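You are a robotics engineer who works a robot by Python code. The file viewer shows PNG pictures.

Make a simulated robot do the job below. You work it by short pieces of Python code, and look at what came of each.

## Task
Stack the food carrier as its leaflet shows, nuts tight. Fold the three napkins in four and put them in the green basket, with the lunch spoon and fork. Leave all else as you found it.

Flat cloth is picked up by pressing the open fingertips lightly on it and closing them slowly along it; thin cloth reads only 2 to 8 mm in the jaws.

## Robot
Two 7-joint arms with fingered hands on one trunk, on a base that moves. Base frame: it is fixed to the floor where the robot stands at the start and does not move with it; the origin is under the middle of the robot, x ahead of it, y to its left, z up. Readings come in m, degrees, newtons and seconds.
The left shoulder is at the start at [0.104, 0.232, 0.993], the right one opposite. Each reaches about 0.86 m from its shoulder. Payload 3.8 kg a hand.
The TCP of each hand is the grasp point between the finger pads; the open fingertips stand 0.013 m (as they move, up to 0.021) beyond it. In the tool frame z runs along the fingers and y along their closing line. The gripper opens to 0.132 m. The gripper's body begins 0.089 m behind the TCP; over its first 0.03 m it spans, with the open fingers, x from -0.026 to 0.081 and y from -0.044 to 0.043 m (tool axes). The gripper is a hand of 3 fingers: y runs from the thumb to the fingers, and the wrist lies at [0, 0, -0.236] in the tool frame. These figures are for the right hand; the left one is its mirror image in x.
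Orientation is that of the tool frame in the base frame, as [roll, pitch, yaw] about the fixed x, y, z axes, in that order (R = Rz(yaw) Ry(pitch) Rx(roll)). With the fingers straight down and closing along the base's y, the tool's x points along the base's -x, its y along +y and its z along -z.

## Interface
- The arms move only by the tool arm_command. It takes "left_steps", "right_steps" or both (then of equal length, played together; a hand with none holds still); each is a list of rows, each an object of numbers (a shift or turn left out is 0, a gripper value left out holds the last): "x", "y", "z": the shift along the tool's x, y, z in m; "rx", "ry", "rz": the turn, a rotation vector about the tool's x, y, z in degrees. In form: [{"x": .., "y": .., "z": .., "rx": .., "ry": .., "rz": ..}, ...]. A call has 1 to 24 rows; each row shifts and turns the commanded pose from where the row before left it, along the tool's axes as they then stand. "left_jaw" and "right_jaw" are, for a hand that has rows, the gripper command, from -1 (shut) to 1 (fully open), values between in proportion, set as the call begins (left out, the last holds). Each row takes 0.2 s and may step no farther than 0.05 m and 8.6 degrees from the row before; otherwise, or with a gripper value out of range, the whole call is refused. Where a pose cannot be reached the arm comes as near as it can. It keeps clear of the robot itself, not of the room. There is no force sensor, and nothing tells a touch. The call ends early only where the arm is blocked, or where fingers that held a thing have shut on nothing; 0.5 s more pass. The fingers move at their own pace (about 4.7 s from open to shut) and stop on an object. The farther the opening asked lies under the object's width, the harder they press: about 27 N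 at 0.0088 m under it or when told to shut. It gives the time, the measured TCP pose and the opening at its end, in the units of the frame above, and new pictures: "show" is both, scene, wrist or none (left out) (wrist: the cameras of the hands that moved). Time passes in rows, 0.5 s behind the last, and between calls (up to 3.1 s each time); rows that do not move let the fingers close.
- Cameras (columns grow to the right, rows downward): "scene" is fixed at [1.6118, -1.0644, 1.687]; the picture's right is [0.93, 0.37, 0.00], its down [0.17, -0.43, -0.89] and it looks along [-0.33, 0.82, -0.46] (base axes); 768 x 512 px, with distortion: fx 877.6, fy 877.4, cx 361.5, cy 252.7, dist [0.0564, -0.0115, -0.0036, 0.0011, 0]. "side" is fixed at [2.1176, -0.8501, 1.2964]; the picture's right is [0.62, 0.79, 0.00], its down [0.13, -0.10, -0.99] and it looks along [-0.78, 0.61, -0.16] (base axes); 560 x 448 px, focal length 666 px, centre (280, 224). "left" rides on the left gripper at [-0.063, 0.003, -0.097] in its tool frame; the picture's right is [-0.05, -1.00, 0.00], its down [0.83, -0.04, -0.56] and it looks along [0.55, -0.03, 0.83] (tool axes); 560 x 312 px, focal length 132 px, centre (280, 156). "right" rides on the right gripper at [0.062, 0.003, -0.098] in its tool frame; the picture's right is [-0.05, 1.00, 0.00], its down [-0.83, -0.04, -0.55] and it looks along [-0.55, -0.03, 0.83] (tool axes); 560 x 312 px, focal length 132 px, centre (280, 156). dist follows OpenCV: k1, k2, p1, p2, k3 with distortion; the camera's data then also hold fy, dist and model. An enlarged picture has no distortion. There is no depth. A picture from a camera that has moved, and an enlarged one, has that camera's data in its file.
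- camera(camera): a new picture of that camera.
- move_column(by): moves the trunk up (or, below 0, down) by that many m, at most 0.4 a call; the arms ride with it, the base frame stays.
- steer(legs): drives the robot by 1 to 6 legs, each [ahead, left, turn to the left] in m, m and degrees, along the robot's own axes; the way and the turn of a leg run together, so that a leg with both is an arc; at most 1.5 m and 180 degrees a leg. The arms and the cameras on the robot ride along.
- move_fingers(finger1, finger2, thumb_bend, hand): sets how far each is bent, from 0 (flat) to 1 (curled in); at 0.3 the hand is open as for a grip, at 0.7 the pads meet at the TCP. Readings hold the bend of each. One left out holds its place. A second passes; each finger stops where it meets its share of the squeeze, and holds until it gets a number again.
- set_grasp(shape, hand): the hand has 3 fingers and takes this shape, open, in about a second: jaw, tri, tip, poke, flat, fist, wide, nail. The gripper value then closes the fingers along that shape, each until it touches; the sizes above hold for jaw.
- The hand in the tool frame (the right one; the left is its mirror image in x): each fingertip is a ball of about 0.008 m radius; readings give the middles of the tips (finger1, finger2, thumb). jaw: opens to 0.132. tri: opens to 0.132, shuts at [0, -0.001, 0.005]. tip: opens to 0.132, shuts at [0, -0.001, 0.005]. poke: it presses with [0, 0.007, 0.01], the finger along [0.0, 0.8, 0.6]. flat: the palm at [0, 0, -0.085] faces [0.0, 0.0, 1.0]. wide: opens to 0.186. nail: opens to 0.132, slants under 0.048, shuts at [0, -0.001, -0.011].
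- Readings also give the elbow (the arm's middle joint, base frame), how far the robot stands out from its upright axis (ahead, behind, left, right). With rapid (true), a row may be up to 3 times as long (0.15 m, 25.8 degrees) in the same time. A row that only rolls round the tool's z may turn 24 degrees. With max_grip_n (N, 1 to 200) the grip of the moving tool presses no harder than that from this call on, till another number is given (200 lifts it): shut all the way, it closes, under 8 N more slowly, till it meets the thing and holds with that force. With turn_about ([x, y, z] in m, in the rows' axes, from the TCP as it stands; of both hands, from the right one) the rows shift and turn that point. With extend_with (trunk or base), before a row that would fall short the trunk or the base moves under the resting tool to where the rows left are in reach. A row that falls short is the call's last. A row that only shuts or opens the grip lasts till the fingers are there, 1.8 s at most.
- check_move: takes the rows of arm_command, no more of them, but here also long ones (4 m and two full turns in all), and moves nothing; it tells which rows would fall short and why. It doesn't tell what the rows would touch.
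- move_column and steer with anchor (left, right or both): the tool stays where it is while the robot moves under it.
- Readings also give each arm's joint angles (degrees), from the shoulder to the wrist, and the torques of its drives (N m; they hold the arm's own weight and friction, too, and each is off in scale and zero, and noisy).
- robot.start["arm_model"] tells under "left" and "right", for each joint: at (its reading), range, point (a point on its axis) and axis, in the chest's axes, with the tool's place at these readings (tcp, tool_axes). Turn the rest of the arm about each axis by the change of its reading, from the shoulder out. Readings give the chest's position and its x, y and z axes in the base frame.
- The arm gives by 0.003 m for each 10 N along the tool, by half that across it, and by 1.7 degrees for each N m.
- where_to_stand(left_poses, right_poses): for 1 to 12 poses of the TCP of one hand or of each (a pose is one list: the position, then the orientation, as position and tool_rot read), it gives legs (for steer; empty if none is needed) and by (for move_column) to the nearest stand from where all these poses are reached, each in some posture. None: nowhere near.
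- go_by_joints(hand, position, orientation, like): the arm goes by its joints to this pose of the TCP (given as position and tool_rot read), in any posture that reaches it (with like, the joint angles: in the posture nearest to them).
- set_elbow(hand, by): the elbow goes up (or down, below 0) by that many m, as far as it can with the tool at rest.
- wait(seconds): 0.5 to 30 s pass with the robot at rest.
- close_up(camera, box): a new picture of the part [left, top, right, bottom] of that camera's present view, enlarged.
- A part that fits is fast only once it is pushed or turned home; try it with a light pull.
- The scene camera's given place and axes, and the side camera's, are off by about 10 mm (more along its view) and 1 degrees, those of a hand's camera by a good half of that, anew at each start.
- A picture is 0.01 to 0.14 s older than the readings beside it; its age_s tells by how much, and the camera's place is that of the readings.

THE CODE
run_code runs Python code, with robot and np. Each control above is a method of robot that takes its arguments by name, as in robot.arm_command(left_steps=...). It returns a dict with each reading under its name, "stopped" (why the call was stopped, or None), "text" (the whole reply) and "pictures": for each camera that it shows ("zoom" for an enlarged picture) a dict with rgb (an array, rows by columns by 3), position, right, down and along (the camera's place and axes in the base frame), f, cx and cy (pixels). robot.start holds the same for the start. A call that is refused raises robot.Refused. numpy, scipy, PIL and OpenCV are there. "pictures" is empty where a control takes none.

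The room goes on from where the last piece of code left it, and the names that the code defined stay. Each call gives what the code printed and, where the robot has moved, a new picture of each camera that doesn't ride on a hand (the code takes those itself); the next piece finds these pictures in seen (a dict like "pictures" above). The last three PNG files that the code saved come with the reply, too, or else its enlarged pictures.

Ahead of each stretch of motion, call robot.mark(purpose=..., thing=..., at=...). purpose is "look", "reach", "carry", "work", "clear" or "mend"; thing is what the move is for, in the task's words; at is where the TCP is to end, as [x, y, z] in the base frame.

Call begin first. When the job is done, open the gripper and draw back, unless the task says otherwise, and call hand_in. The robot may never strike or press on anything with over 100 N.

Request:
begin()

```text
The code runs in /workdir/runs/start0.
time: 0.0
left_position: [0.5564, 0.2011, 0.9748]
left_tool_rot: [-179.6, 0.1, -179.7]
left_width: 0.132
left_shape: jaw
left_bend: [0.3, 0.3, 0.3]
left_fingertips: [[-0.0125, 0.0741, 0.0052], [0.0127, 0.0734, 0.0049], [0.0002, -0.0752, 0.0033]]
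left_joint angles: [151.9, 68.5, -94.4, 83.5, -62.8, 99.6, -43.0]
left_joint torques: [15.19, 0.01, 6.33, -2.17, 0.11, 0.13, 0.1]
left_elbow: [0.3369, 0.396, 1.1471]
right_position: [0.3856, -0.2027, 0.8997]
right_tool_rot: [-179.8, -0.1, -179.5]
right_width: 0.132
right_shape: jaw
right_bend: [0.3, 0.3, 0.3]
right_fingertips: [[0.0122, 0.0742, 0.0057], [-0.0115, 0.0738, 0.0052], [-0.0003, -0.0748, 0.0039]]
right_joint angles: [131.7, 86.1, -67.3, 129.5, 117.3, -97.5, -14.3]
right_joint torques: [11.95, 1.45, 5.65, -2.96, 0.05, 0.07, -0.06]
right_elbow: [0.2901, -0.48, 1.0851]
trunk travel left (down, up): [-0.276, 0.206]
robot x, y, heading: [-0.0006, -0.0026, 0.1]
stands out: [0.64, 0.29, 0.47, 0.54]
chest position: [0.0589, -0.0001, 0.9794]
chest axes: [[0.83, 0.0, -0.5577], [0.0, 1.0, 0.0], [0.5577, 0.0, 0.83]]
at 0 s; pictures: scene, side
```

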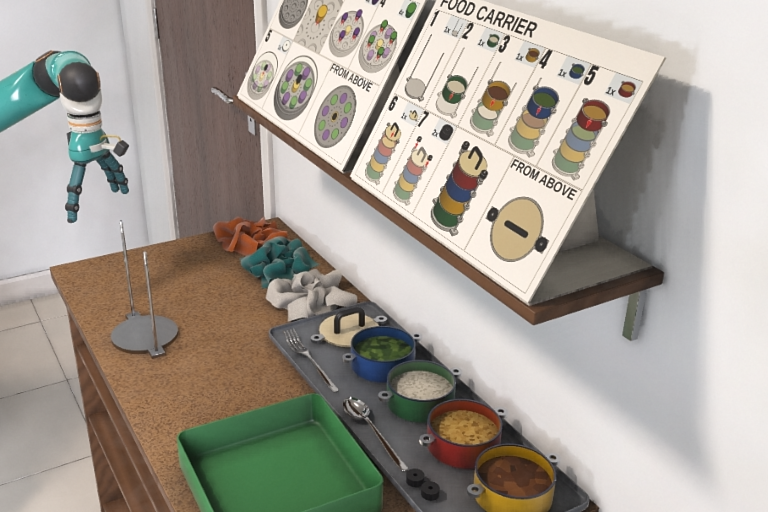

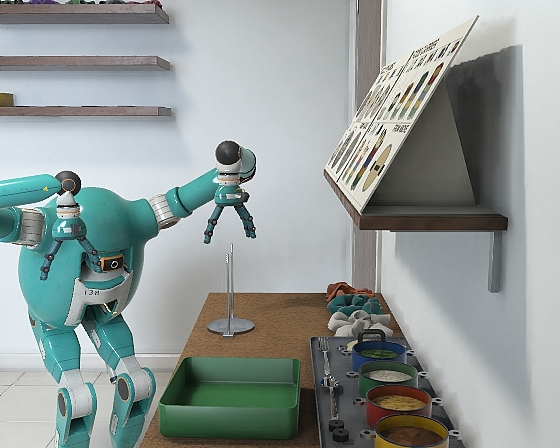

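```python
from PIL import Image
import json
def save(p,name):
    Image.fromarray(p['rgb']).save(name)
def zoom(cam,box,name=None):
    r=robot.close_up(camera=cam,box=box)
    p=r['pictures']['zoom']
    if name: save(p,name)
    return p
print(robot.start.keys())
print(robot.start['arm_model'])
p=zoom('scene',[350,0,670,300],'a.png'); print(p['rgb'].shape,{k:v for k,v in p.items() if k!='rgb'})
p=zoom('scene',[230,0,440,180],'b.png')
p=zoom('scene',[260,280,600,512],'c.png')
```

```text
dict_keys(['stopped', 'text', 'time', 'left_position', 'left_tool_rot', 'left_width', 'left_shape', 'left_bend', 'left_fingertips', 'left_joint angles', 'left_joint torques', 'left_elbow', 'right_position', 'right_tool_rot', 'right_width', 'right_shape', 'right_bend', 'right_fingertips', 'right_joint angles', 'right_joint torques', 'right_elbow', 'trunk travel left (down, up)', 'robot x, y, heading', 'stands out', 'chest position', 'chest axes', 'pictures', 'arm_model'])
{'left': {'at': [151.87, 68.46, -94.42, 83.47, -62.79, 99.57, -43.01], 'range': [[-66.0, 170.0], [-23.0, 147.0], [-147.0, 147.0], [2.0, 144.0], [-164.0, 164.0], [-115.0, 115.0], [-172.0, 172.0]], 'point': [[0.02, 0.1739, 0.0], [0.0296, 0.2316, 0.0367], [0.0581, 0.2879, 0.1099], [0.1376, 0.396, 0.2938], [0.1891, 0.3475, 0.3641], [0.2832, 0.2025, 0.4693], [0.314, 0.2022, 0.4237]], 'axis': [[0.0, -0.9553, -0.2955], [-0.8819, -0.1393, 0.4504], [-0.2949, -0.5823, -0.7576], [0.851, 0.2006, -0.4854], [-0.4653, 0.7165, -0.5197], [0.6057, 0.6859, 0.4033], [-0.5591, 0.0062, 0.829]], 'slides': [False, False, False, False, False, False, False], 'tcp': [0.4154, 0.2011, 0.2734], 'tool_axes': [[-0.8291, -0.0052, -0.5591], [-0.0009, 1.0, -0.0081], [0.5591, -0.0062, -0.829]]}, 'right': {'at': [131.74, 86.08, -67.33, 129.54, 117.25, -97.52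, -14.28], 'range': [[-66.0, 170.0], [-23.0, 147.0], [-147.0, 147.0], [2.0, 144.0], [-164.0, 164.0], [-115.0, 115.0], [-172.0, 172.0]], 'point': [[0.02, -0.1739, 0.0], [0.0352, -0.2329, 0.0325], [0.0612, -0.3122, 0.0813], [0.1333, -0.4805, 0.2166], [0.1587, -0.3967, 0.2643], [0.1843, -0.2017, 0.3123], [0.2148, -0.202, 0.2666]], 'axis': [[0.0, -0.9553, 0.2955], [0.6658, -0.2205, -0.7128], [0.2687, -0.8204, 0.5047], [-0.8826, 0.0002, 0.4701], [0.1264, 0.9633, 0.237], [0.8067, -0.2389, 0.5405], [0.5558, -0.0043, -0.8313]], 'slides': [False, False, False, False, False, False, False], 'tcp': [0.3156, -0.2028, 0.1158], 'tool_axes': [[-0.8313, -0.008, -0.5557], [-0.0043, 1.0, -0.008], [0.5558, -0.0043, -0.8313]]}}
(512, 768, 3) {'position': array([ 1.6118, -1.0644,  1.687 ]), 'right': array([0.9284, 0.3715, 0.    ]), 'down': array([ 0.172 , -0.4298, -0.8864]), 'along': array([-0.3293,  0.823 , -0.4629]), 'f': 1506.8, 'cx': 130.9, 'cy': 430.6, 'age_s': 0.053}
at 0 s; pictures: a.png, b.png, c.png
```

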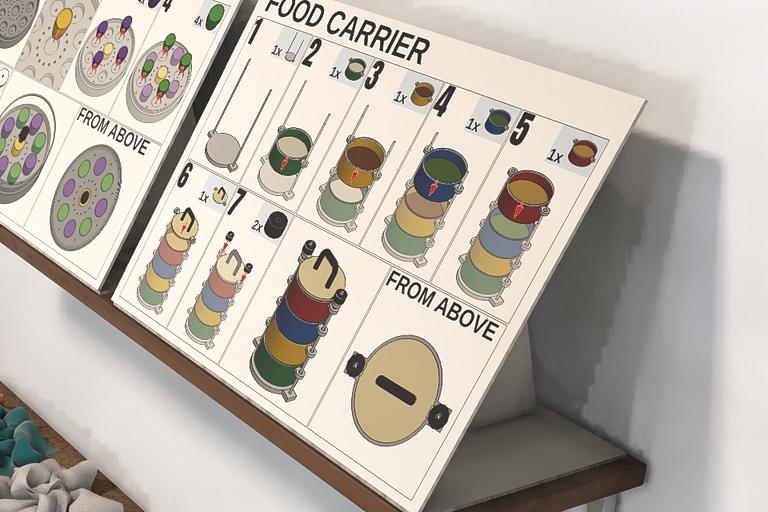

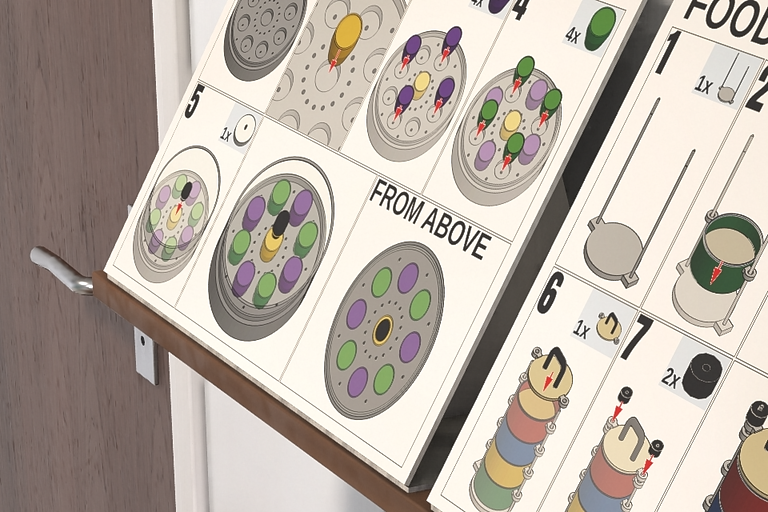

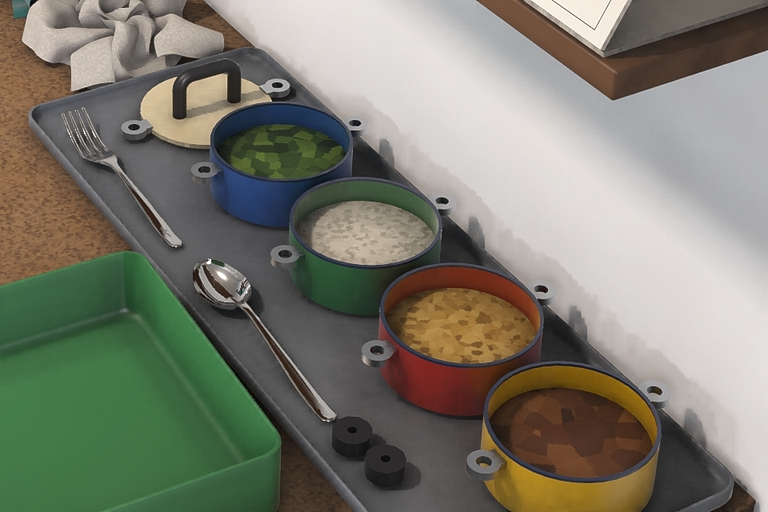

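```python
p=zoom('scene',[400,0,560,140],'a.png')
p=zoom('scene',[350,90,520,240],'b.png')
p=zoom('scene',[510,30,670,190],'c.png')
```

```text
at 0 s; pictures: a.png, b.png, c.png
```

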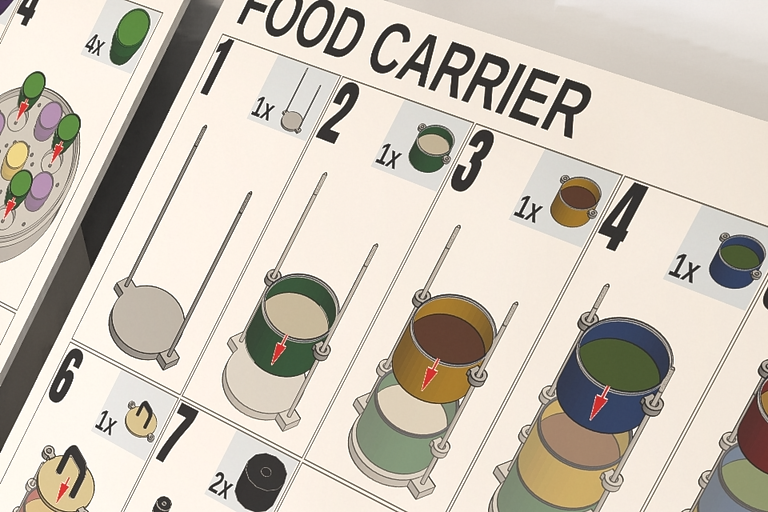

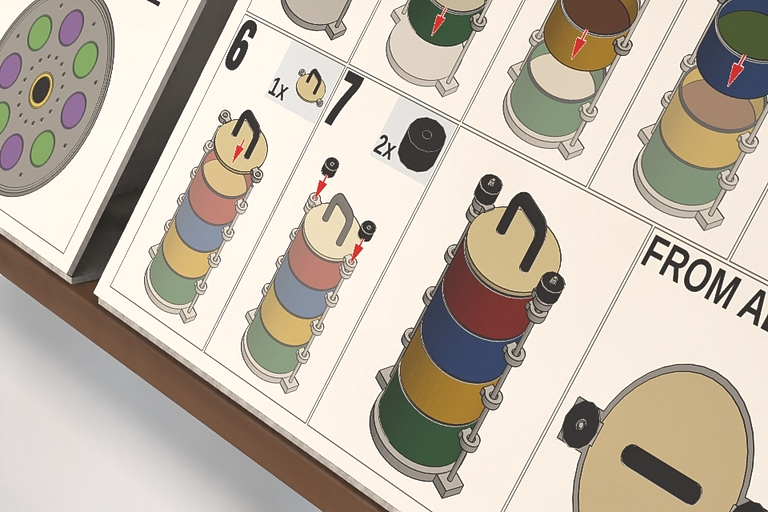

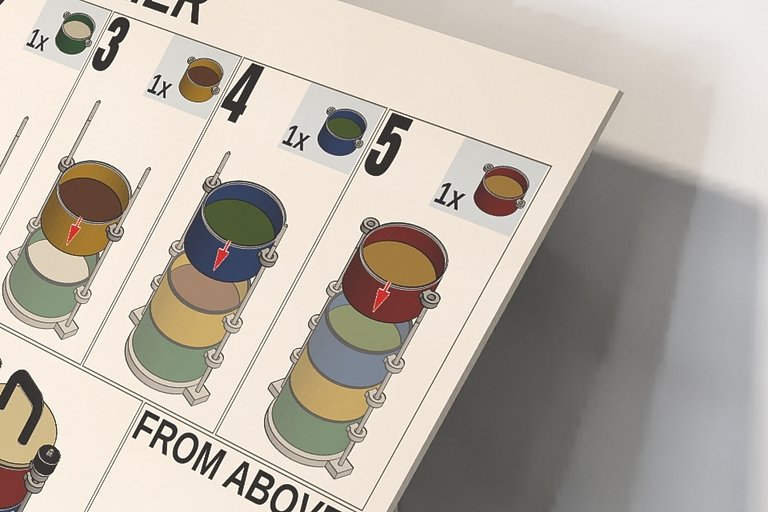

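```python
p=zoom('scene',[50,210,240,370],'a.png')
p=zoom('scene',[190,200,390,340],'b.png')
p=zoom('side',[130,230,500,448],'c.png')
```

```text
at 0 s; pictures: a.png, b.png, c.png
```

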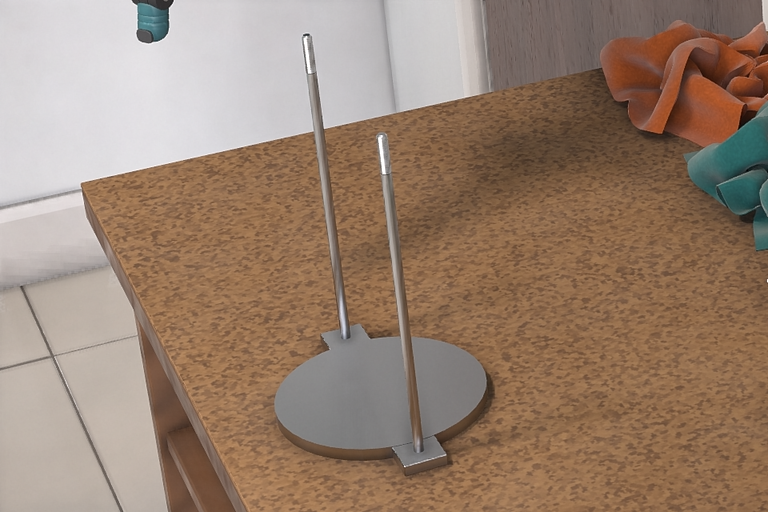

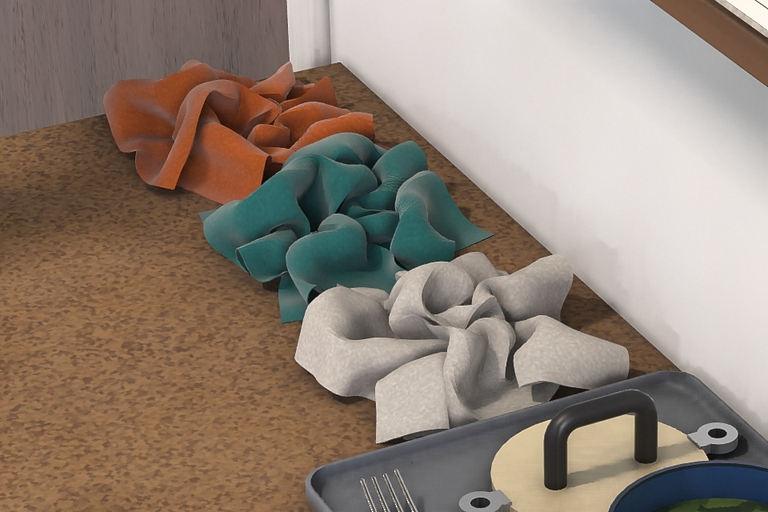

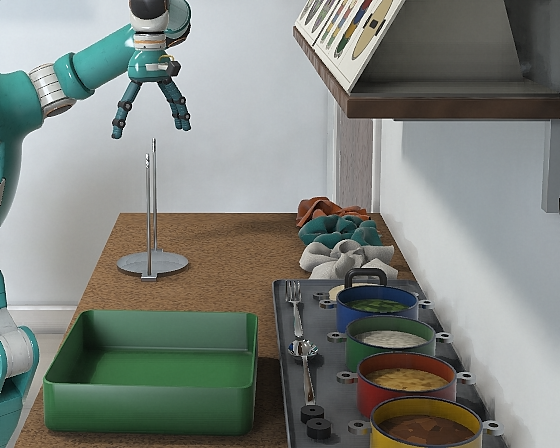

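```python
for c,n in (('left','a.png'),('right','b.png')):
    r=robot.camera(camera=c); p=r['pictures'][c]; print({k:v for k,v in p.items() if k!='rgb'})
    Image.fromarray(p['rgb']).resize((1120,624),Image.LANCZOS).save(n)
print({c:{k:v for k,v in p.items() if k!='rgb'} for c,p in robot.start['pictures'].items()})
```

```text
{'position': array([0.6178, 0.2047, 1.0722]), 'right': array([ 0.0558, -0.9985,  0.0068]), 'down': array([-0.8312, -0.0426,  0.5542]), 'along': array([-0.5531, -0.0365, -0.8323]), 'f': 132.1, 'cx': 280.0, 'cy': 156.0, 'age_s': 0.033}
{'position': array([ 0.3235, -0.1992,  0.9966]), 'right': array([ 0.0454,  0.9989, -0.005 ]), 'down': array([ 0.8324, -0.035 ,  0.553 ]), 'along': array([ 0.5522, -0.0292, -0.8332]), 'f': 132.1, 'cx': 280.0, 'cy': 156.0, 'age_s': 0.031}
{'scene': {'position': array([ 1.6118, -1.0644,  1.687 ]), 'right': array([0.9284, 0.3715, 0.    ]), 'down': array([ 0.172 , -0.4298, -0.8864]), 'along': array([-0.3293,  0.823 , -0.4629]), 'f': 877.6, 'cx': 361.5, 'cy': 252.7, 'fy': 877.4, 'dist': array([ 0.0564, -0.0115, -0.0036,  0.0011,  0.    ]), 'model': 'radial', 'age_s': 0.053}, 'right': {'position': array([ 0.3235, -0.1992,  0.9966]), 'right': array([ 0.0454,  0.9989, -0.005 ]), 'down': array([ 0.8324, -0.035 ,  0.553 ]), 'along': array([ 0.5522, -0.0292, -0.8332]), 'f': 132.1, 'cx': 280.0, 'cy': 156.0, 'age_s': 0.031}, 'left': {'position': array([0.6178, 0.2047, 1.0722]), 'right': array([ 0.0558, -0.9985,  0.0068]), 'down': array([-0.8312, -0.0426,  0.5542]), 'along': array([-0.5531, -0.0365, -0.8323]), 'f': 132.1, 'cx': 280.0, 'cy': 156.0, 'age_s': 0.033}, 'side': {'position': array([ 2.1176, -0.8501,  1.2964]), 'right': array([0.6166, 0.7873, 0.    ]), 'down': array([ 0.1291, -0.1011, -0.9865]), 'along': array([-0.7766,  0.6082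, -0.164 ]), 'f': 666.5, 'cx': 280.0, 'cy': 224.0, 'age_s': 0.073}}
at 0 s; pictures: a.png, b.png
```

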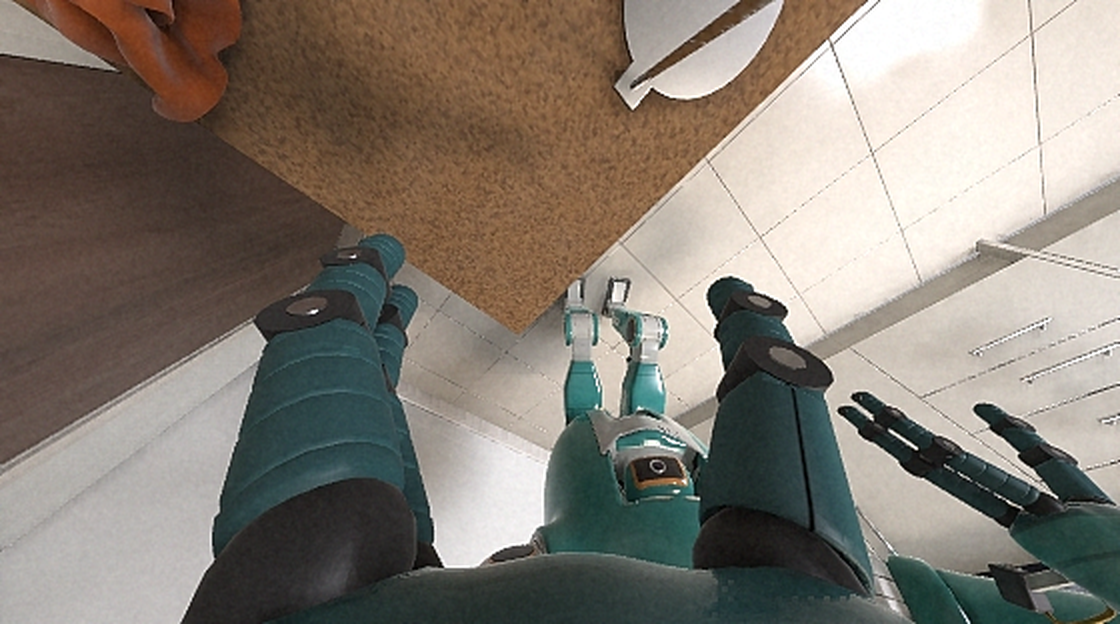

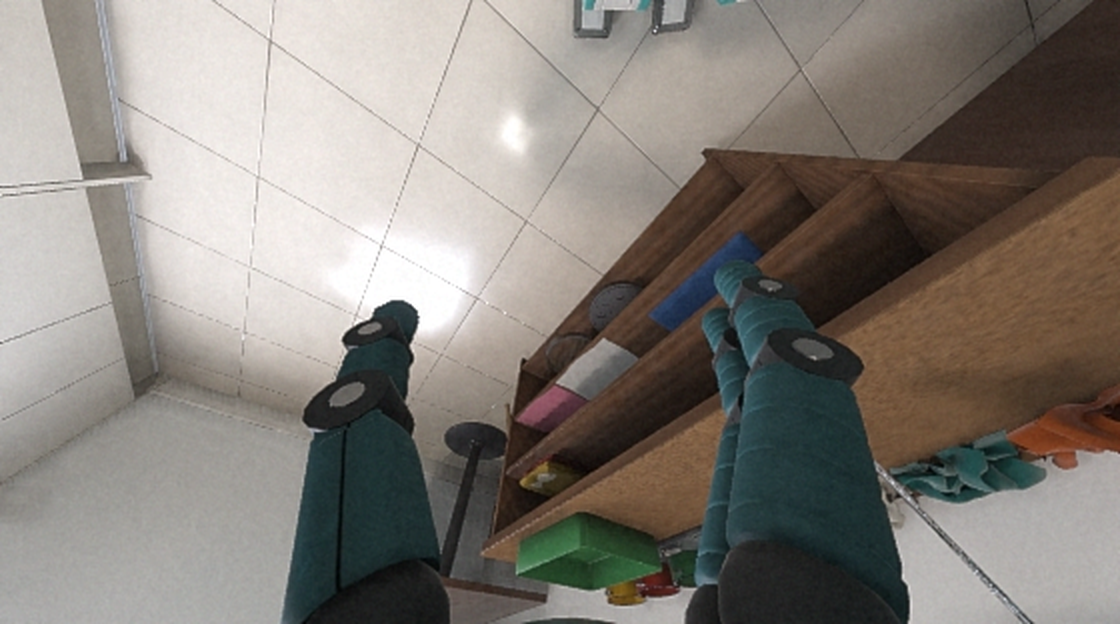

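```python
import cv2
from scipy.spatial.transform import Rotation as Rot
from scipy.optimize import least_squares
np.set_printoptions(precision=4,suppress=True,linewidth=160)
def ray(p,uv):
    u,v=uv
    if 'dist' in p and p.get('dist') is not None:
        K=np.array([[p['f'],0,p['cx']],[0,p.get('fy',p['f']),p['cy']],[0,0,1]])
        x,y=cv2.undistortPoints(np.array([[[u,v]]],float),K,np.array(p['dist'],float))[0,0]
    else:
        x=(u-p['cx'])/p['f']; y=(v-p['cy'])/p['f']
    d=x*np.array(p['right'])+y*np.array(p['down'])+np.array(p['along'])
    return np.array(p['position'],float),d/np.linalg.norm(d)
def proj(p,X):
    X=np.atleast_2d(X)-np.array(p['position'])
    x=X@np.array(p['right']);y=X@np.array(p['down']);z=X@np.array(p['along'])
    x=x/z;y=y/z
    fy=p.get('fy',p['f'])
    if p.get('dist') is not None:
        k1,k2,p1,p2,k3=p['dist'];r2=x*x+y*y;s=1+k1*r2+k2*r2**2+k3*r2**3
        x,y=x*s+2*p1*x*y+p2*(r2+2*x*x),y*s+p1*(r2+2*y*y)+2*p2*x*y
    return np.stack([p['f']*x+p['cx'],fy*y+p['cy']],-1)
def tri(*obs):
    A=np.zeros((3,3));b=np.zeros(3);rs=[]
    for p,uv in obs:
        o,d=ray(p,uv);M=np.eye(3)-np.outer(d,d);A+=M;b+=M@o;rs.append((o,M))
    X=np.linalg.solve(A,b)
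    return X,[round(float(np.linalg.norm(M@(X-o))),4) for o,M in rs]
def onz(p,uv,z):
    o,d=ray(p,uv);return o+d*(z-o[2])/d[2]
S0=robot.start['pictures']
zA=zoom('scene',[50,210,240,370]); zS=zoom('side',[130,230,500,448]); zC=zoom('scene',[260,280,600,512]); zN=zoom('scene',[190,200,390,340])
L0=S0['left'];R0=S0['right']
print('rod far top',tri((zA,(307,34)),(zS,(155,139))))
print('rod near top',tri((zA,(382,133)),(zS,(148,153))))
print('rod far base',tri((zA,(346,337)),(zS,(156,251)),(L0,(633/2,85/2))))
print('rod near base',tri((zA,(418,451)),(zS,(150,276))))
print('corner',tri((zA,(81,183)),(zS,(120,213)),(L0,(260,167))))
print('corner back',tri((zN,(340,63)),(zS,(382,213))))
print('nut1',tri((zC,(352,430)),(zS,(313,409))))
print('nut2',tri((zC,(385,459)),(zS,(319,423))))
print('lug yellow',tri((zC,(483,461)),(zS,(358,425))))
print('lug red',tri((zC,(377,350)),(zS,(346,375))),tri((zC,(542,289)),(zS,(466,375))))
print('lug green',tri((zC,(285,254)),(zS,(336,336))),tri((zC,(442,200)),(zS,(444,335))))
print('lug blue',tri((zC,(204,169)),(zS,(327,303))),tri((zC,(355,123)),(zS,(425,302))))
print('basket corner',tri((zC,(133,253)),(zS,(257,313))))
zoom('side',[170,230,290,345],'a.png');zoom('side',[290,320,480,448],'b.png');
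```

```text
rod far top (array([0.6139, 0.1716, 0.9498]), [0.0138, 0.0138])
rod near top (array([0.7344, 0.0747, 0.9548]), [0.0119, 0.0119])
rod far base (array([0.6535, 0.1377, 0.7597]), [0.0178, 0.0168, 0.0065])
rod near base (array([0.7259, 0.0814, 0.7359]), [0.0119, 0.0119])
corner (array([0.3485, 0.2534, 0.744 ]), [0.0201, 0.0159, 0.0053])
corner back (array([0.6606, 0.7265, 0.7247]), [0.0114, 0.0114])
nut1 (array([ 1.3012, -0.0754,  0.7557]), [0.0071, 0.0071])
nut2 (array([ 1.3314, -0.0942,  0.7557]), [0.007, 0.007])
lug yellow (array([ 1.4003, -0.1013,  0.7831]), [0.0073, 0.0073])
lug red (array([ 1.3001, -0.0201,  0.783 ]), [0.0076, 0.0076]) (array([1.3925, 0.0906, 0.7846]), [0.0072, 0.0072])
lug green (array([1.1988, 0.0625, 0.7806]), [0.0087, 0.0087]) (array([1.2909, 0.1724, 0.7835]), [0.0082, 0.0082])
lug blue (array([1.097 , 0.1442, 0.7797]), [0.0101, 0.0101]) (array([1.1911, 0.2504, 0.7839]), [0.0094, 0.0094])
basket corner (array([1.0978, 0.0071, 0.7941]), [0.0068, 0.0068])
at 0 s; pictures: a.png, b.png
```

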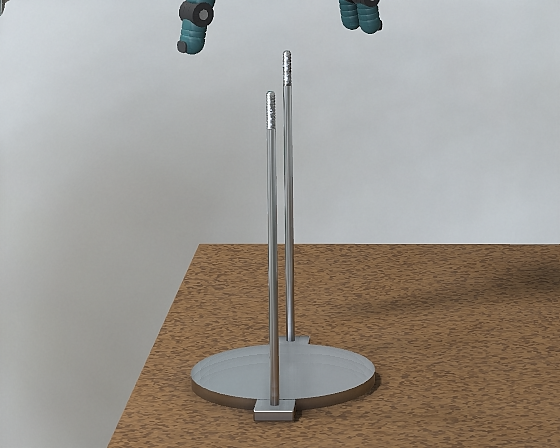

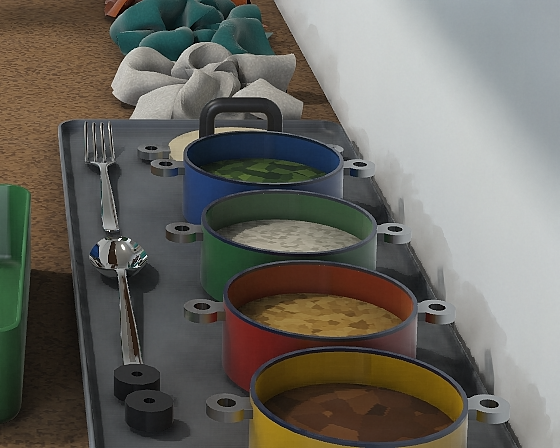

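```python
def Rof(rpy): return Rot.from_euler('xyz',rpy,degrees=True).as_matrix()
def tips(r,h):
    return np.array(r[h+'_position'])+np.array(r[h+'_fingertips'])@Rof(r[h+'_tool_rot']).T
st=robot.start
z1=zoom('scene',[20,110,170,240],'a.png')
z2=zoom('side',[0,130,270,300],'b.png')
z3=zoom('side',[0,160,200,448],'c.png')
print(proj(z1,tips(st,'left')),proj(z2,tips(st,'left')),proj(z2,tips(st,'right')))
```

```text
[[512.2862 328.1144]
 [470.1562 320.9218]
 [306.6356 435.7414]] [[531.4236 249.1953]
 [520.484  246.7158]
 [436.3482 257.4229]] [[203.2184 316.2841]
 [210.2651 318.9987]
 [ 95.9316 331.9907]]
at 0 s; pictures: a.png, b.png, c.png
```

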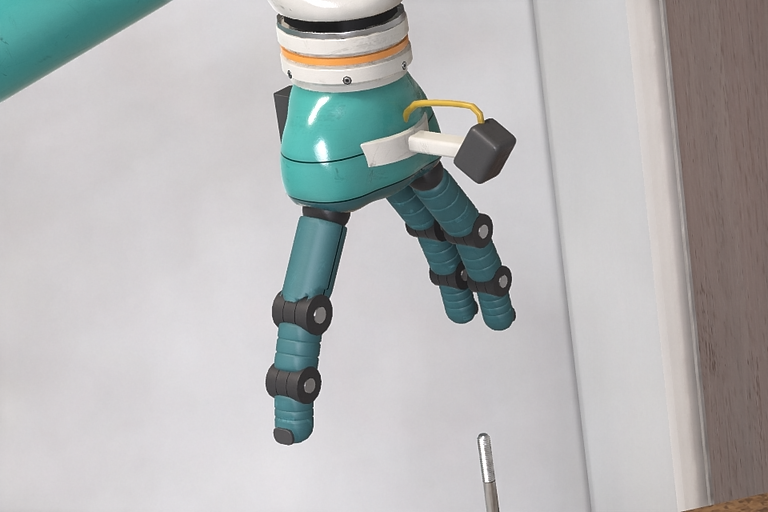

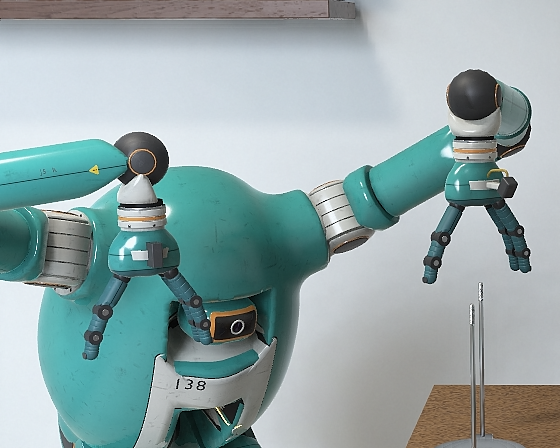

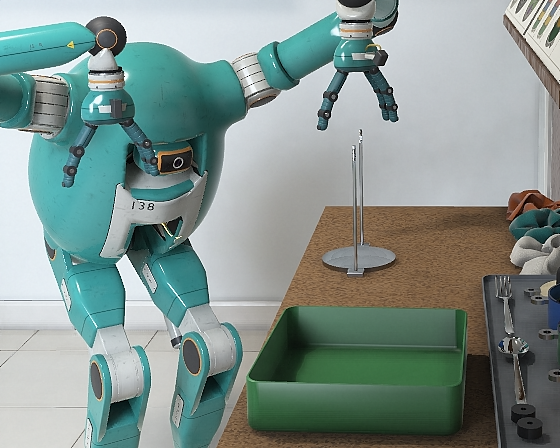

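```python
def z6(cam,c,name=None,k=6):
    W,H={'scene':(768,512),'side':(560,448),'left':(560,312),'right':(560,312)}[cam]
    w,h=W/k,H/k
    x0=min(max(c[0]-w/2,0),W-w);y0=min(max(c[1]-h/2,0),H-h)
    return zoom(cam,[float(x0),float(y0),float(x0+w),float(y0+h)],name)
Z={}
Z['sc_l0']=z6('scene',(105,218),'a.png')
Z['sd_l0']=z6('side',(230,235),'b.png')
Z['sd_r0']=z6('side',(72,262),'c.png')
for k in Z: print(k,Z[k]['f'],Z[k]['cx'],Z[k]['cy'])
print(proj(Z['sc_l0'],tips(st,'left')),proj(Z['sd_l0'],tips(st,'left')),proj(Z['sd_r0'],tips(st,'right')))
```

```text
sc_l0 5267.1 1915.8 461.9
sd_l0 3996.1 579.8 158.0
sd_r0 3996.1 1527.1 -3.8
[[521.0907 109.8292]
 [457.0419  98.8946]
 [208.4477 273.4504]] [[437.3569 176.7758]
 [405.7338 169.6084]
 [162.5227 200.5595]] [[435.9148 208.9093]
 [456.2848 216.7564]
 [125.7812 254.3123]]
at 0 s; pictures: a.png, b.png, c.png
```

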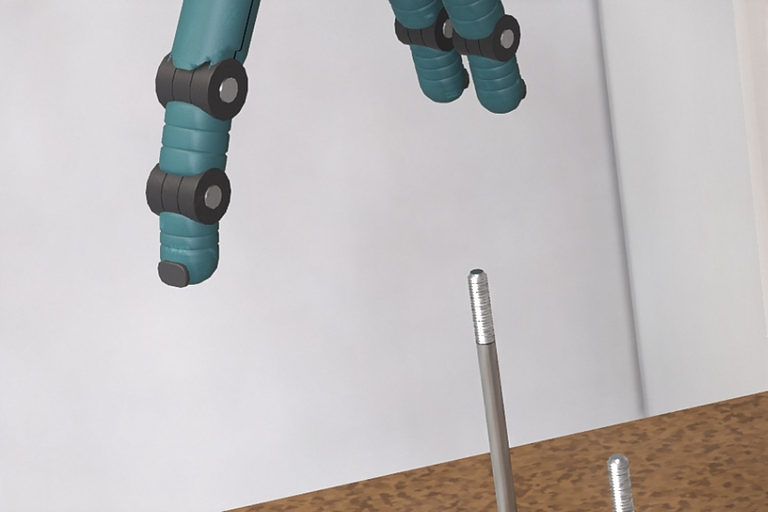

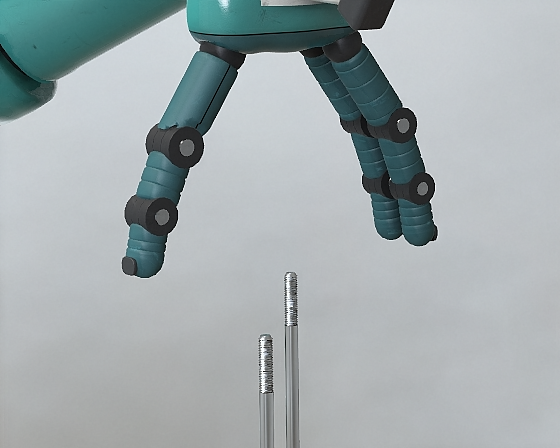

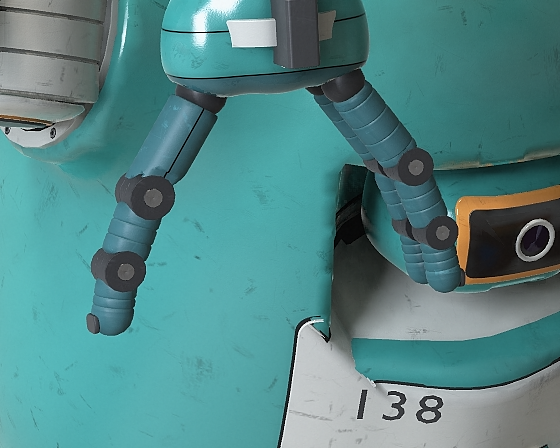

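```python
Z['sc_base']=z6('scene',(140,325),'a.png')
Z['sd_base']=z6('side',(228,315),'b.png')
Z['sc_corner']=z6('scene',(105,260),'c.png')
```

```text
at 0 s; pictures: a.png, b.png, c.png
```

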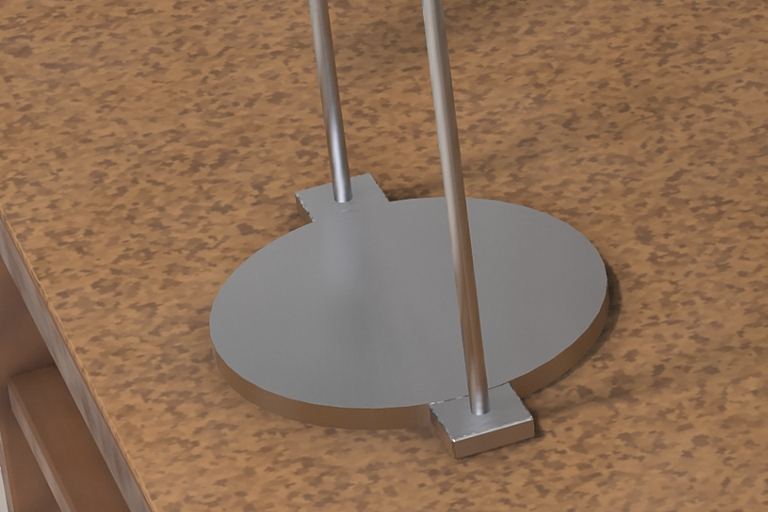

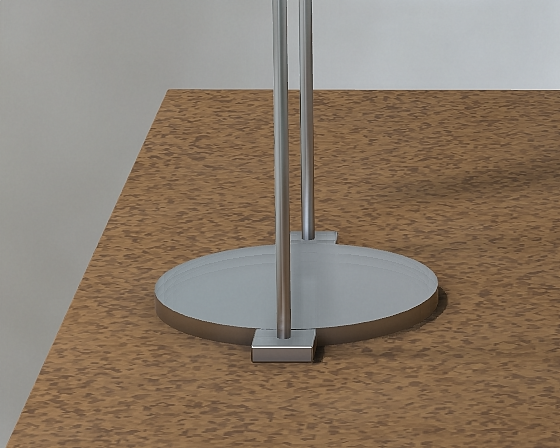

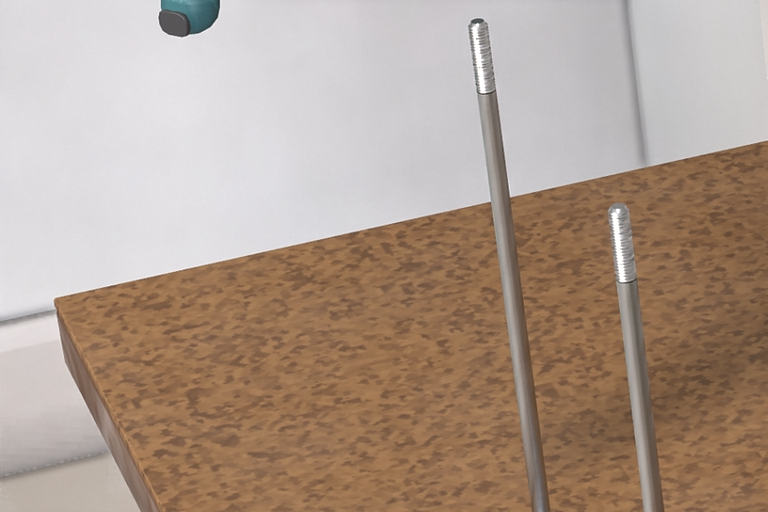

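```python
Z['sc_t1']=z6('scene',(365,340),'a.png')
Z['sc_t2']=z6('scene',(442,400),'b.png')
Z['sc_t3']=z6('scene',(482,465),'c.png',k=4.5)
```

```text
at 0 s; pictures: a.png, b.png, c.png
```

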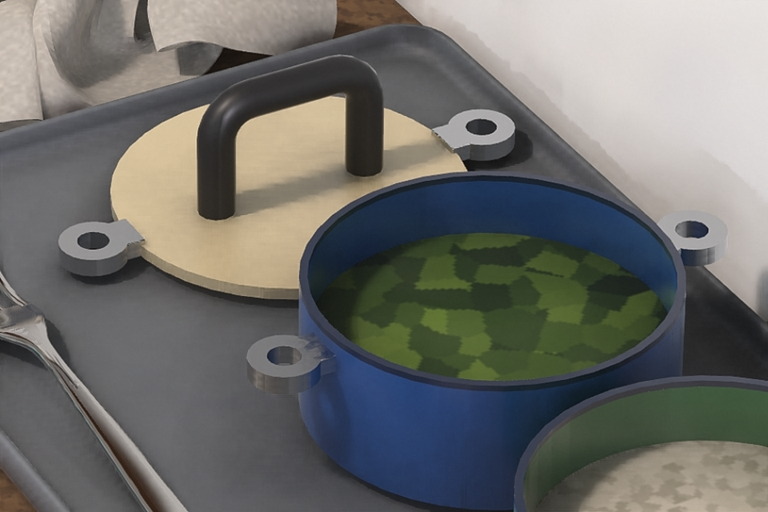

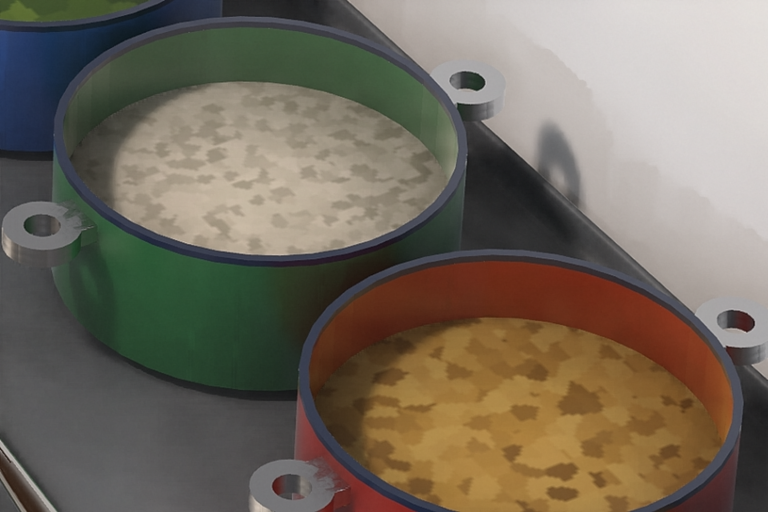

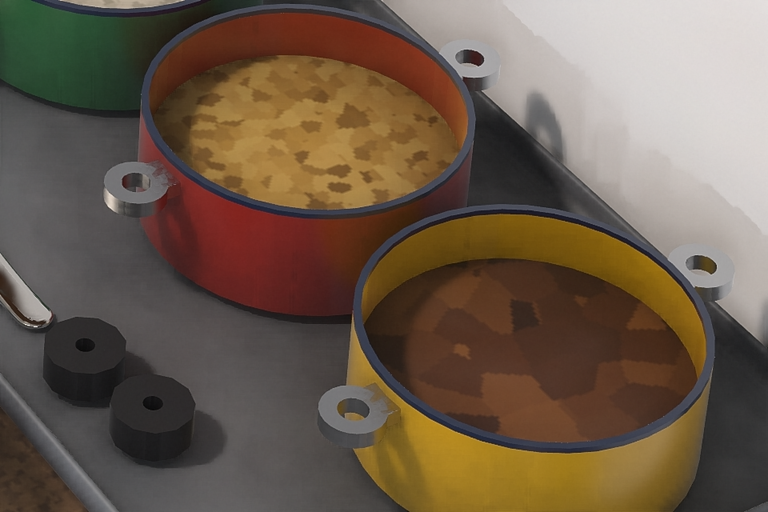

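```python
Z['sd_t1']=z6('side',(380,360),'a.png')
Z['sd_t2']=z6('side',(360,412),'b.png')
Z['sd_t3']=z6('side',(420,412),'c.png')
```

```text
at 0 s; pictures: a.png, b.png, c.png
```

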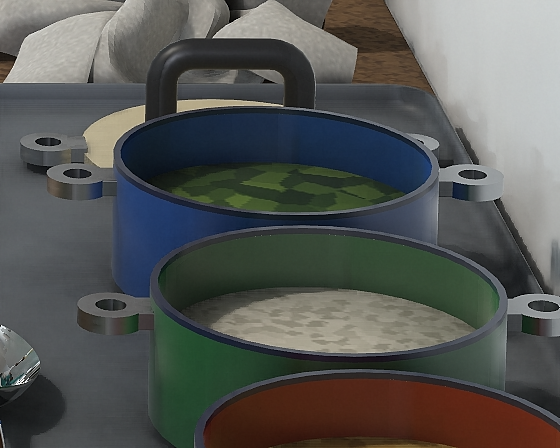

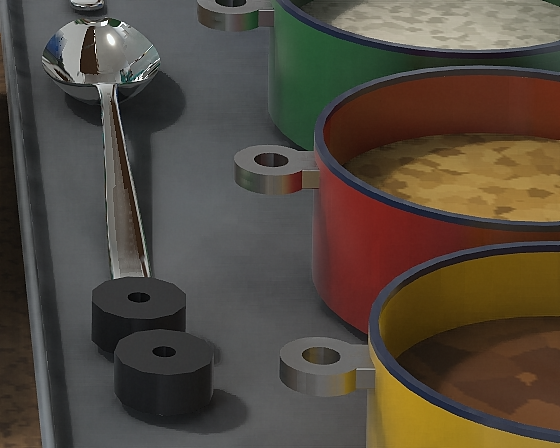

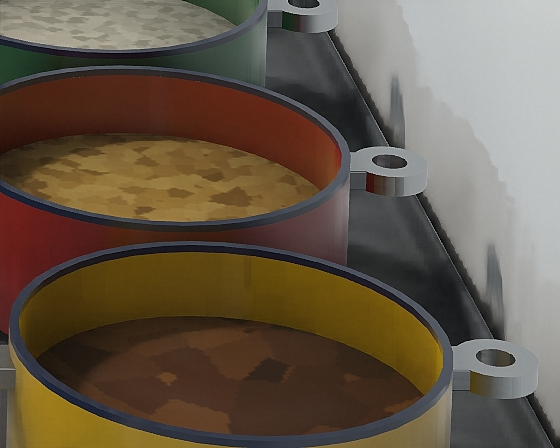

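```python
Z['sc_sh']=z6('scene',(595,285),'a.png',k=4)
Z['sd_sh']=z6('side',(430,235),'b.png',k=3)
Z['sc_sh2']=z6('scene',(262,160),'c.png',k=3)
```

```text
at 0 s; pictures: a.png, b.png, c.png
```

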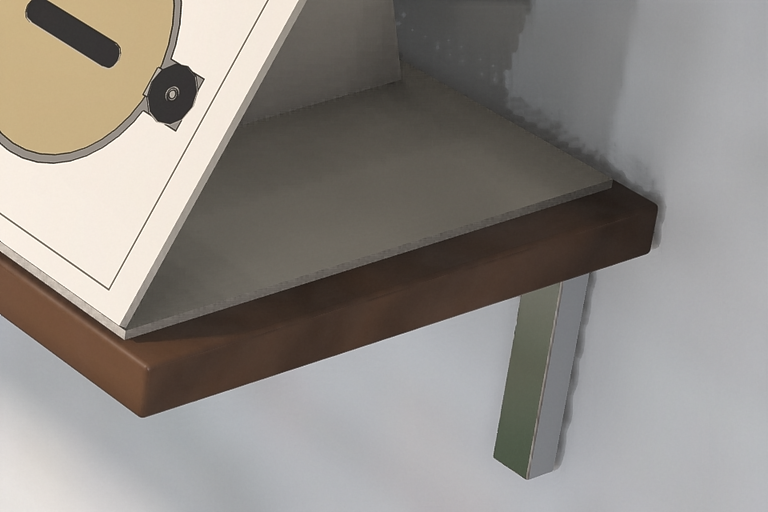

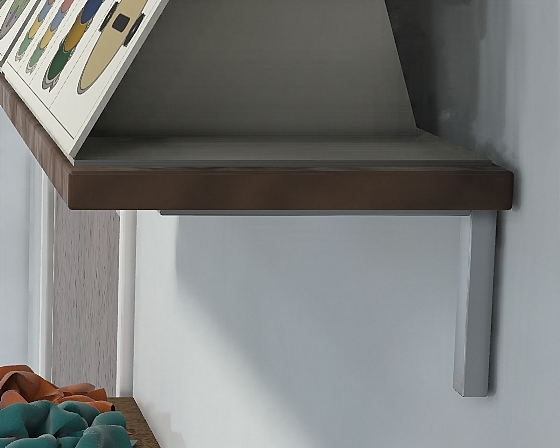

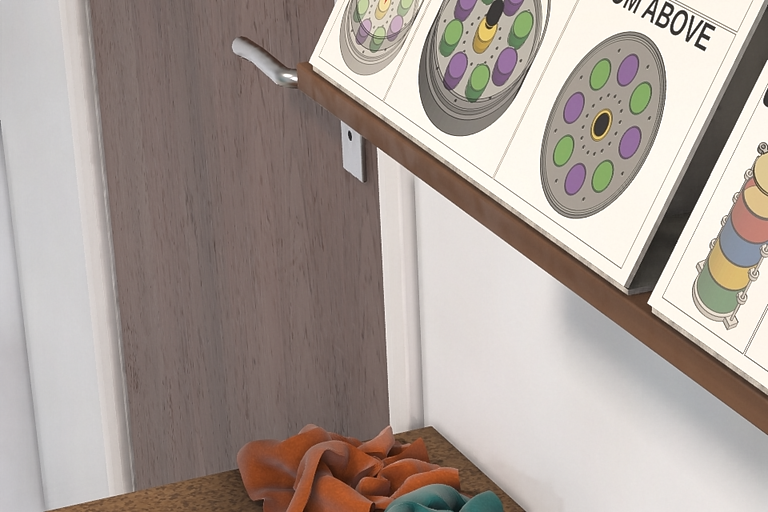

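```python
Z['sc_bk']=z6('scene',(290,440),'a.png',k=3)
Z['sd_bk']=z6('side',(232,395),'b.png',k=3.4)
Z['sd_np']=z6('side',(355,310),'c.png',k=6)
```

```text
at 0 s; pictures: a.png, b.png, c.png
```

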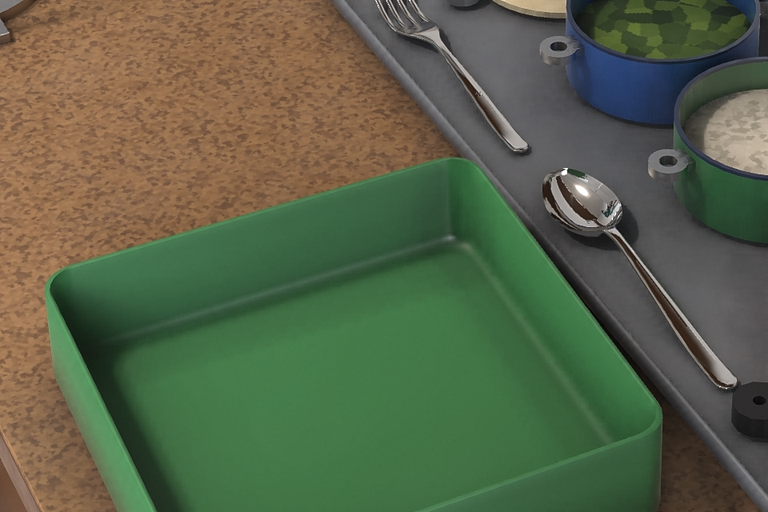

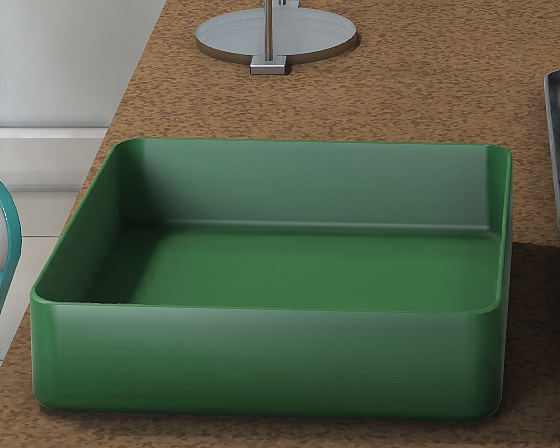

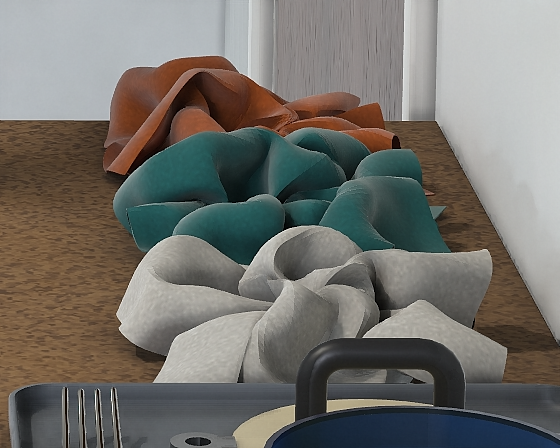

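```python
def nrm(p,uv):
    if p.get('dist') is not None:
        K=np.array([[p['f'],0,p['cx']],[0,p.get('fy',p['f']),p['cy']],[0,0,1]])
        return cv2.undistortPoints(np.array([[uv]],float),K,np.array(p['dist'],float))[0,0]
    return np.array([(uv[0]-p['cx'])/p['f'],(uv[1]-p['cy'])/p['f']])
def axes(p):
    M=np.array([p['right'],p['down'],p['along']],float).T
    U,_,Vt=np.linalg.svd(M);return U@Vt
OBS=[]   # (cam, pic, name, normalized xy, sigma)
KNOWN={} # name -> (xyz, group)
def ob(cam,p,name,uv,s=2.0):
    OBS.append((cam,dict(position=np.array(p['position']),A=axes(p)),name,nrm(p,uv),s/p['f']))
def tipsobs(cam,p,r,h,tag,uvs,s=2.5):
    T=tips(r,h)
    for i,uv in enumerate(uvs):
        if uv is None: continue
        n=f'{tag}_{h}{i}';KNOWN[n]=(T[i],f'{tag}_{h}');ob(cam,p,n,uv,s)
tipsobs('scene',Z['sc_l0'],st,'left','t0',[(499,89),(441,80),(190,260)])
tipsobs('side',Z['sd_l0'],st,'left','t0',[(418,231),(388,225),(146,260)])
tipsobs('side',Z['sd_r0'],st,'right','t0',[(421,267),(443,274),(113,316)])
def both(name,a,ua,b,ub,s=1.5):
    if a: ob('scene',Z[a],name,ua,s)
    if b: ob('side',Z[b],name,ub,s)
both('rodA_top','sc_corner',(477,21),'sd_l0',(291,273))
both('rodB_top','sc_corner',(618,207),'sd_l0',(265,336))
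both('rodA_thr','sc_corner',(487,91),'sd_l0',(292,325))
both('rodB_thr','sc_corner',(627,280),'sd_l0',(267,392))
both('rodA_bot','sc_base',(344,198),'sd_base',(309,238))
both('rodB_bot','sc_base',(480,410),'sd_base',(284,336))
both('tabB1','sc_base',(453,441),'sd_base',(251,347),2)
both('tabB2','sc_base',(533,419),'sd_base',(313,347),2)
both('cornerFL','sc_corner',(55,298),'sd_base',(168,89),2)
both('cornerBL','sc_sh2',(432,426),'sd_np',(436,121),2)
both('lidF','sc_t1',(93,240),'sd_t1',(47,141))
both('lidB','sc_t1',(481,126),None,None)
both('blueF','sc_t1',(284,355),'sd_t1',(77,173))
both('blueB','sc_t1',(692,229),'sd_t1',(473,174))
both('greenF','sc_t2',(42,225),'sd_t1',(111,304))
both('greenB','sc_t2',(467,80),'sd_t1',(543,305))
both('redF','sc_t2',(292,486),'sd_t2',(271,159))
both('redB','sc_t2',(736,321),'sd_t3',(389,162))
both('yellowF','sc_t3',(354,408),'sd_t2',(321,355))
both('yellowB','sc_t3',(701,264),'sd_t3',(496,358))
both('nut1','sc_t3',(85,344),'sd_t2',(139,297))
both('nut2','sc_t3',(153,403),'sd_t2',(164,351))
both('shelfFRb','sc_sh',(142,417),'sd_sh',(69,209),2.5)
both('shelfBRb','sc_sh',(652,252),'sd_sh',(512,209),2.5)
both('shelfBRt','sc_sh',(657,204),'sd_sh',(513,171),2.5)
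both('brk','sc_sh',(528,479),'sd_sh',(463,396),2)
ob('left',L0,'cornerFL',(260,167),1.0)
ob('left',L0,'rodA_bot',(316.5,42.7),1.0)
CONS=[]
def eq(ax,a,b,s): CONS.append(lambda P,ax=ax,a=a,b=b,s=s:[(P[a][ax]-P[b][ax])/s])
for r_ in 'AB':
    for ax in (0,1): eq(ax,f'rod{r_}_top',f'rod{r_}_bot',.0005);eq(ax,f'rod{r_}_thr',f'rod{r_}_bot',.0005)
for n in('top','thr','bot'): eq(2,'rodA_'+n,'rodB_'+n,.0003)
for n in ['blueB','greenF','greenB','redF','redB','yellowF','yellowB']: eq(2,'blueF',n,.0004)
eq(2,'lidF','lidB',.0004);eq(2,'nut1','nut2',.0003);eq(2,'cornerFL','cornerBL',.001);eq(2,'tabB1','rodB_bot',.0005);eq(2,'tabB2','rodB_bot',.0005);eq(2,'shelfFRb','shelfBRb',.001)
for n in ['blue','green','red','yellow','lid']:
    CONS.append(lambda P,n=n:[(np.linalg.norm(P[n+'F']-P[n+'B'])-np.linalg.norm(P['rodA_bot']-P['rodB_bot']))/.0004])
CAL={c:np.zeros(6) for c in('scene','side','left','right')}
PTS={}
def camfix(cam,pos,A,d=None):
    d=CAL[cam] if d is None else d
    return pos+A@d[:3],A@Rot.from_rotvec(d[3:]).as_matrix()
def solve(verbose=True):
    names=sorted({o[2] for o in OBS if o[2] not in KNOWN});groups=sorted({g for _,g in KNOWN.values()}|{o[1]['g'] for o in OBS if 'g' in o[1]})
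    for n in names:
        if n not in PTS:
            rs=[(o[1]['position'],o[1]['A']@np.r_[o[3],1]) for o in OBS if o[2]==n]
            if len(rs)>1:
                A=sum(np.eye(3)-np.outer(d,d)/(d@d) for o,d in rs);b=sum((np.eye(3)-np.outer(d,d)/(d@d))@o for o,d in rs);PTS[n]=np.linalg.solve(A,b)
            else: o,d=rs[0];PTS[n]=o+d*(0.75-o[2])/d[2]
    cams=list(CAL)
    x0=np.concatenate([CAL[c] for c in cams]+[PTS[n] for n in names]+[np.zeros(3*len(groups))])
    def unpack(x):
        C={c:x[6*i:6*i+6] for i,c in enumerate(cams)};k=24
        P={n:x[k+3*i:k+3*i+3] for i,n in enumerate(names)};k+=3*len(names)
        G={g:x[k+3*i:k+3*i+3] for i,g in enumerate(groups)}
        for n,(X,g) in KNOWN.items(): P[n]=X+G[g]
        return C,P,G
    def res(x):
        C,P,G=unpack(x);r=[]
        RC={c:Rot.from_rotvec(C[c][3:]).as_matrix() for c in cams}
        for cam,p,n,xy,s in OBS:
            pos=p['position']+p['A']@C[cam][:3];A=p['A']@RC[cam]
            if 'g' in p: pos=pos+G[p['g']]
            q=(P[n]-pos)@A;r+=list((q[:2]/q[2]-xy)/s)
        for c in cams:
            k=1 if c in('scene','side') else .55
            r+=list(C[c][:3]/(np.array([.008,.008,.015])*k))+list(C[c][3:]/(np.radians(.8)*k))
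        for g in groups: r+=list(G[g]/.0025)
        for f in CONS: r+=f(P)
        return np.array(r)
    s=least_squares(res,x0,x_scale=0.01)
    C,P,G=unpack(s.x);CAL.update({c:C[c].copy() for c in cams});PTS.update({n:P[n].copy() for n in names})
    if verbose:
        print('cost',s.cost,len(s.fun),len(x0))
        for c in cams: print(c,C[c][:3],np.degrees(C[c][3:]))
        print({g:G[g].round(4) for g in groups})
        for i,o in enumerate(OBS):
            if np.abs(s.fun[2*i:2*i+2]).max()>2: print('  big',o[0],o[2],s.fun[2*i:2*i+2])
    return P,G
P,G=solve()
for n in PTS: print(n,PTS[n])
```

```text
cost 10.535276810256264 183 108
scene [-0.0029 -0.0018 -0.0081] [-0.1908  0.3673 -0.3658]
side [-0.0004 -0.0073 -0.0028] [0.5453 0.2569 0.1918]
left [0.     0.0022 0.0019] [-0.1533 -0.011   0.0014]
right [-0. -0.  0.] [0. 0. 0.]
{'t0_left': array([ 0.0006, -0.0008, -0.0008]), 't0_right': array([ 0.0004,  0.0011, -0.0004])}
blueB [1.2124 0.2279 0.8081]
blueF [1.1226 0.1177 0.8081]
brk [ 1.5874 -0.0532  1.0633]
cornerBL [0.7092 0.6692 0.7626]
cornerFL [0.365  0.2483 0.7627]
greenB [1.3101 0.1489 0.8081]
greenF [1.2206 0.0384 0.8081]
lidB [1.1147 0.3063 0.7765]
lidF [1.0251 0.1958 0.7765]
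nut1 [ 1.3195 -0.0951  0.7811]
nut2 [ 1.349  -0.1132  0.7811]
redB [1.4084 0.0693 0.8081]
redF [ 1.3186 -0.0409  0.8082]
rodA_bot [0.6545 0.1406 0.7696]
rodA_thr [0.6546 0.1407 0.9523]
rodA_top [0.6545 0.1406 0.9764]
rodB_bot [0.7657 0.0519 0.7697]
rodB_thr [0.7658 0.0521 0.9524]
rodB_top [0.7657 0.052  0.9764]
shelfBRb [ 1.6116 -0.0584  1.1561]
shelfBRt [ 1.6105 -0.0579  1.1728]
shelfFRb [ 1.4854 -0.2127  1.1561]
tabB1 [0.7673 0.0342 0.7696]
tabB2 [0.7833 0.0541 0.7696]
yellowB [ 1.5064 -0.0095  0.808 ]
yellowF [ 1.4167 -0.1199  0.8082]
at 0 s; pictures: none, as the robot has not moved
```

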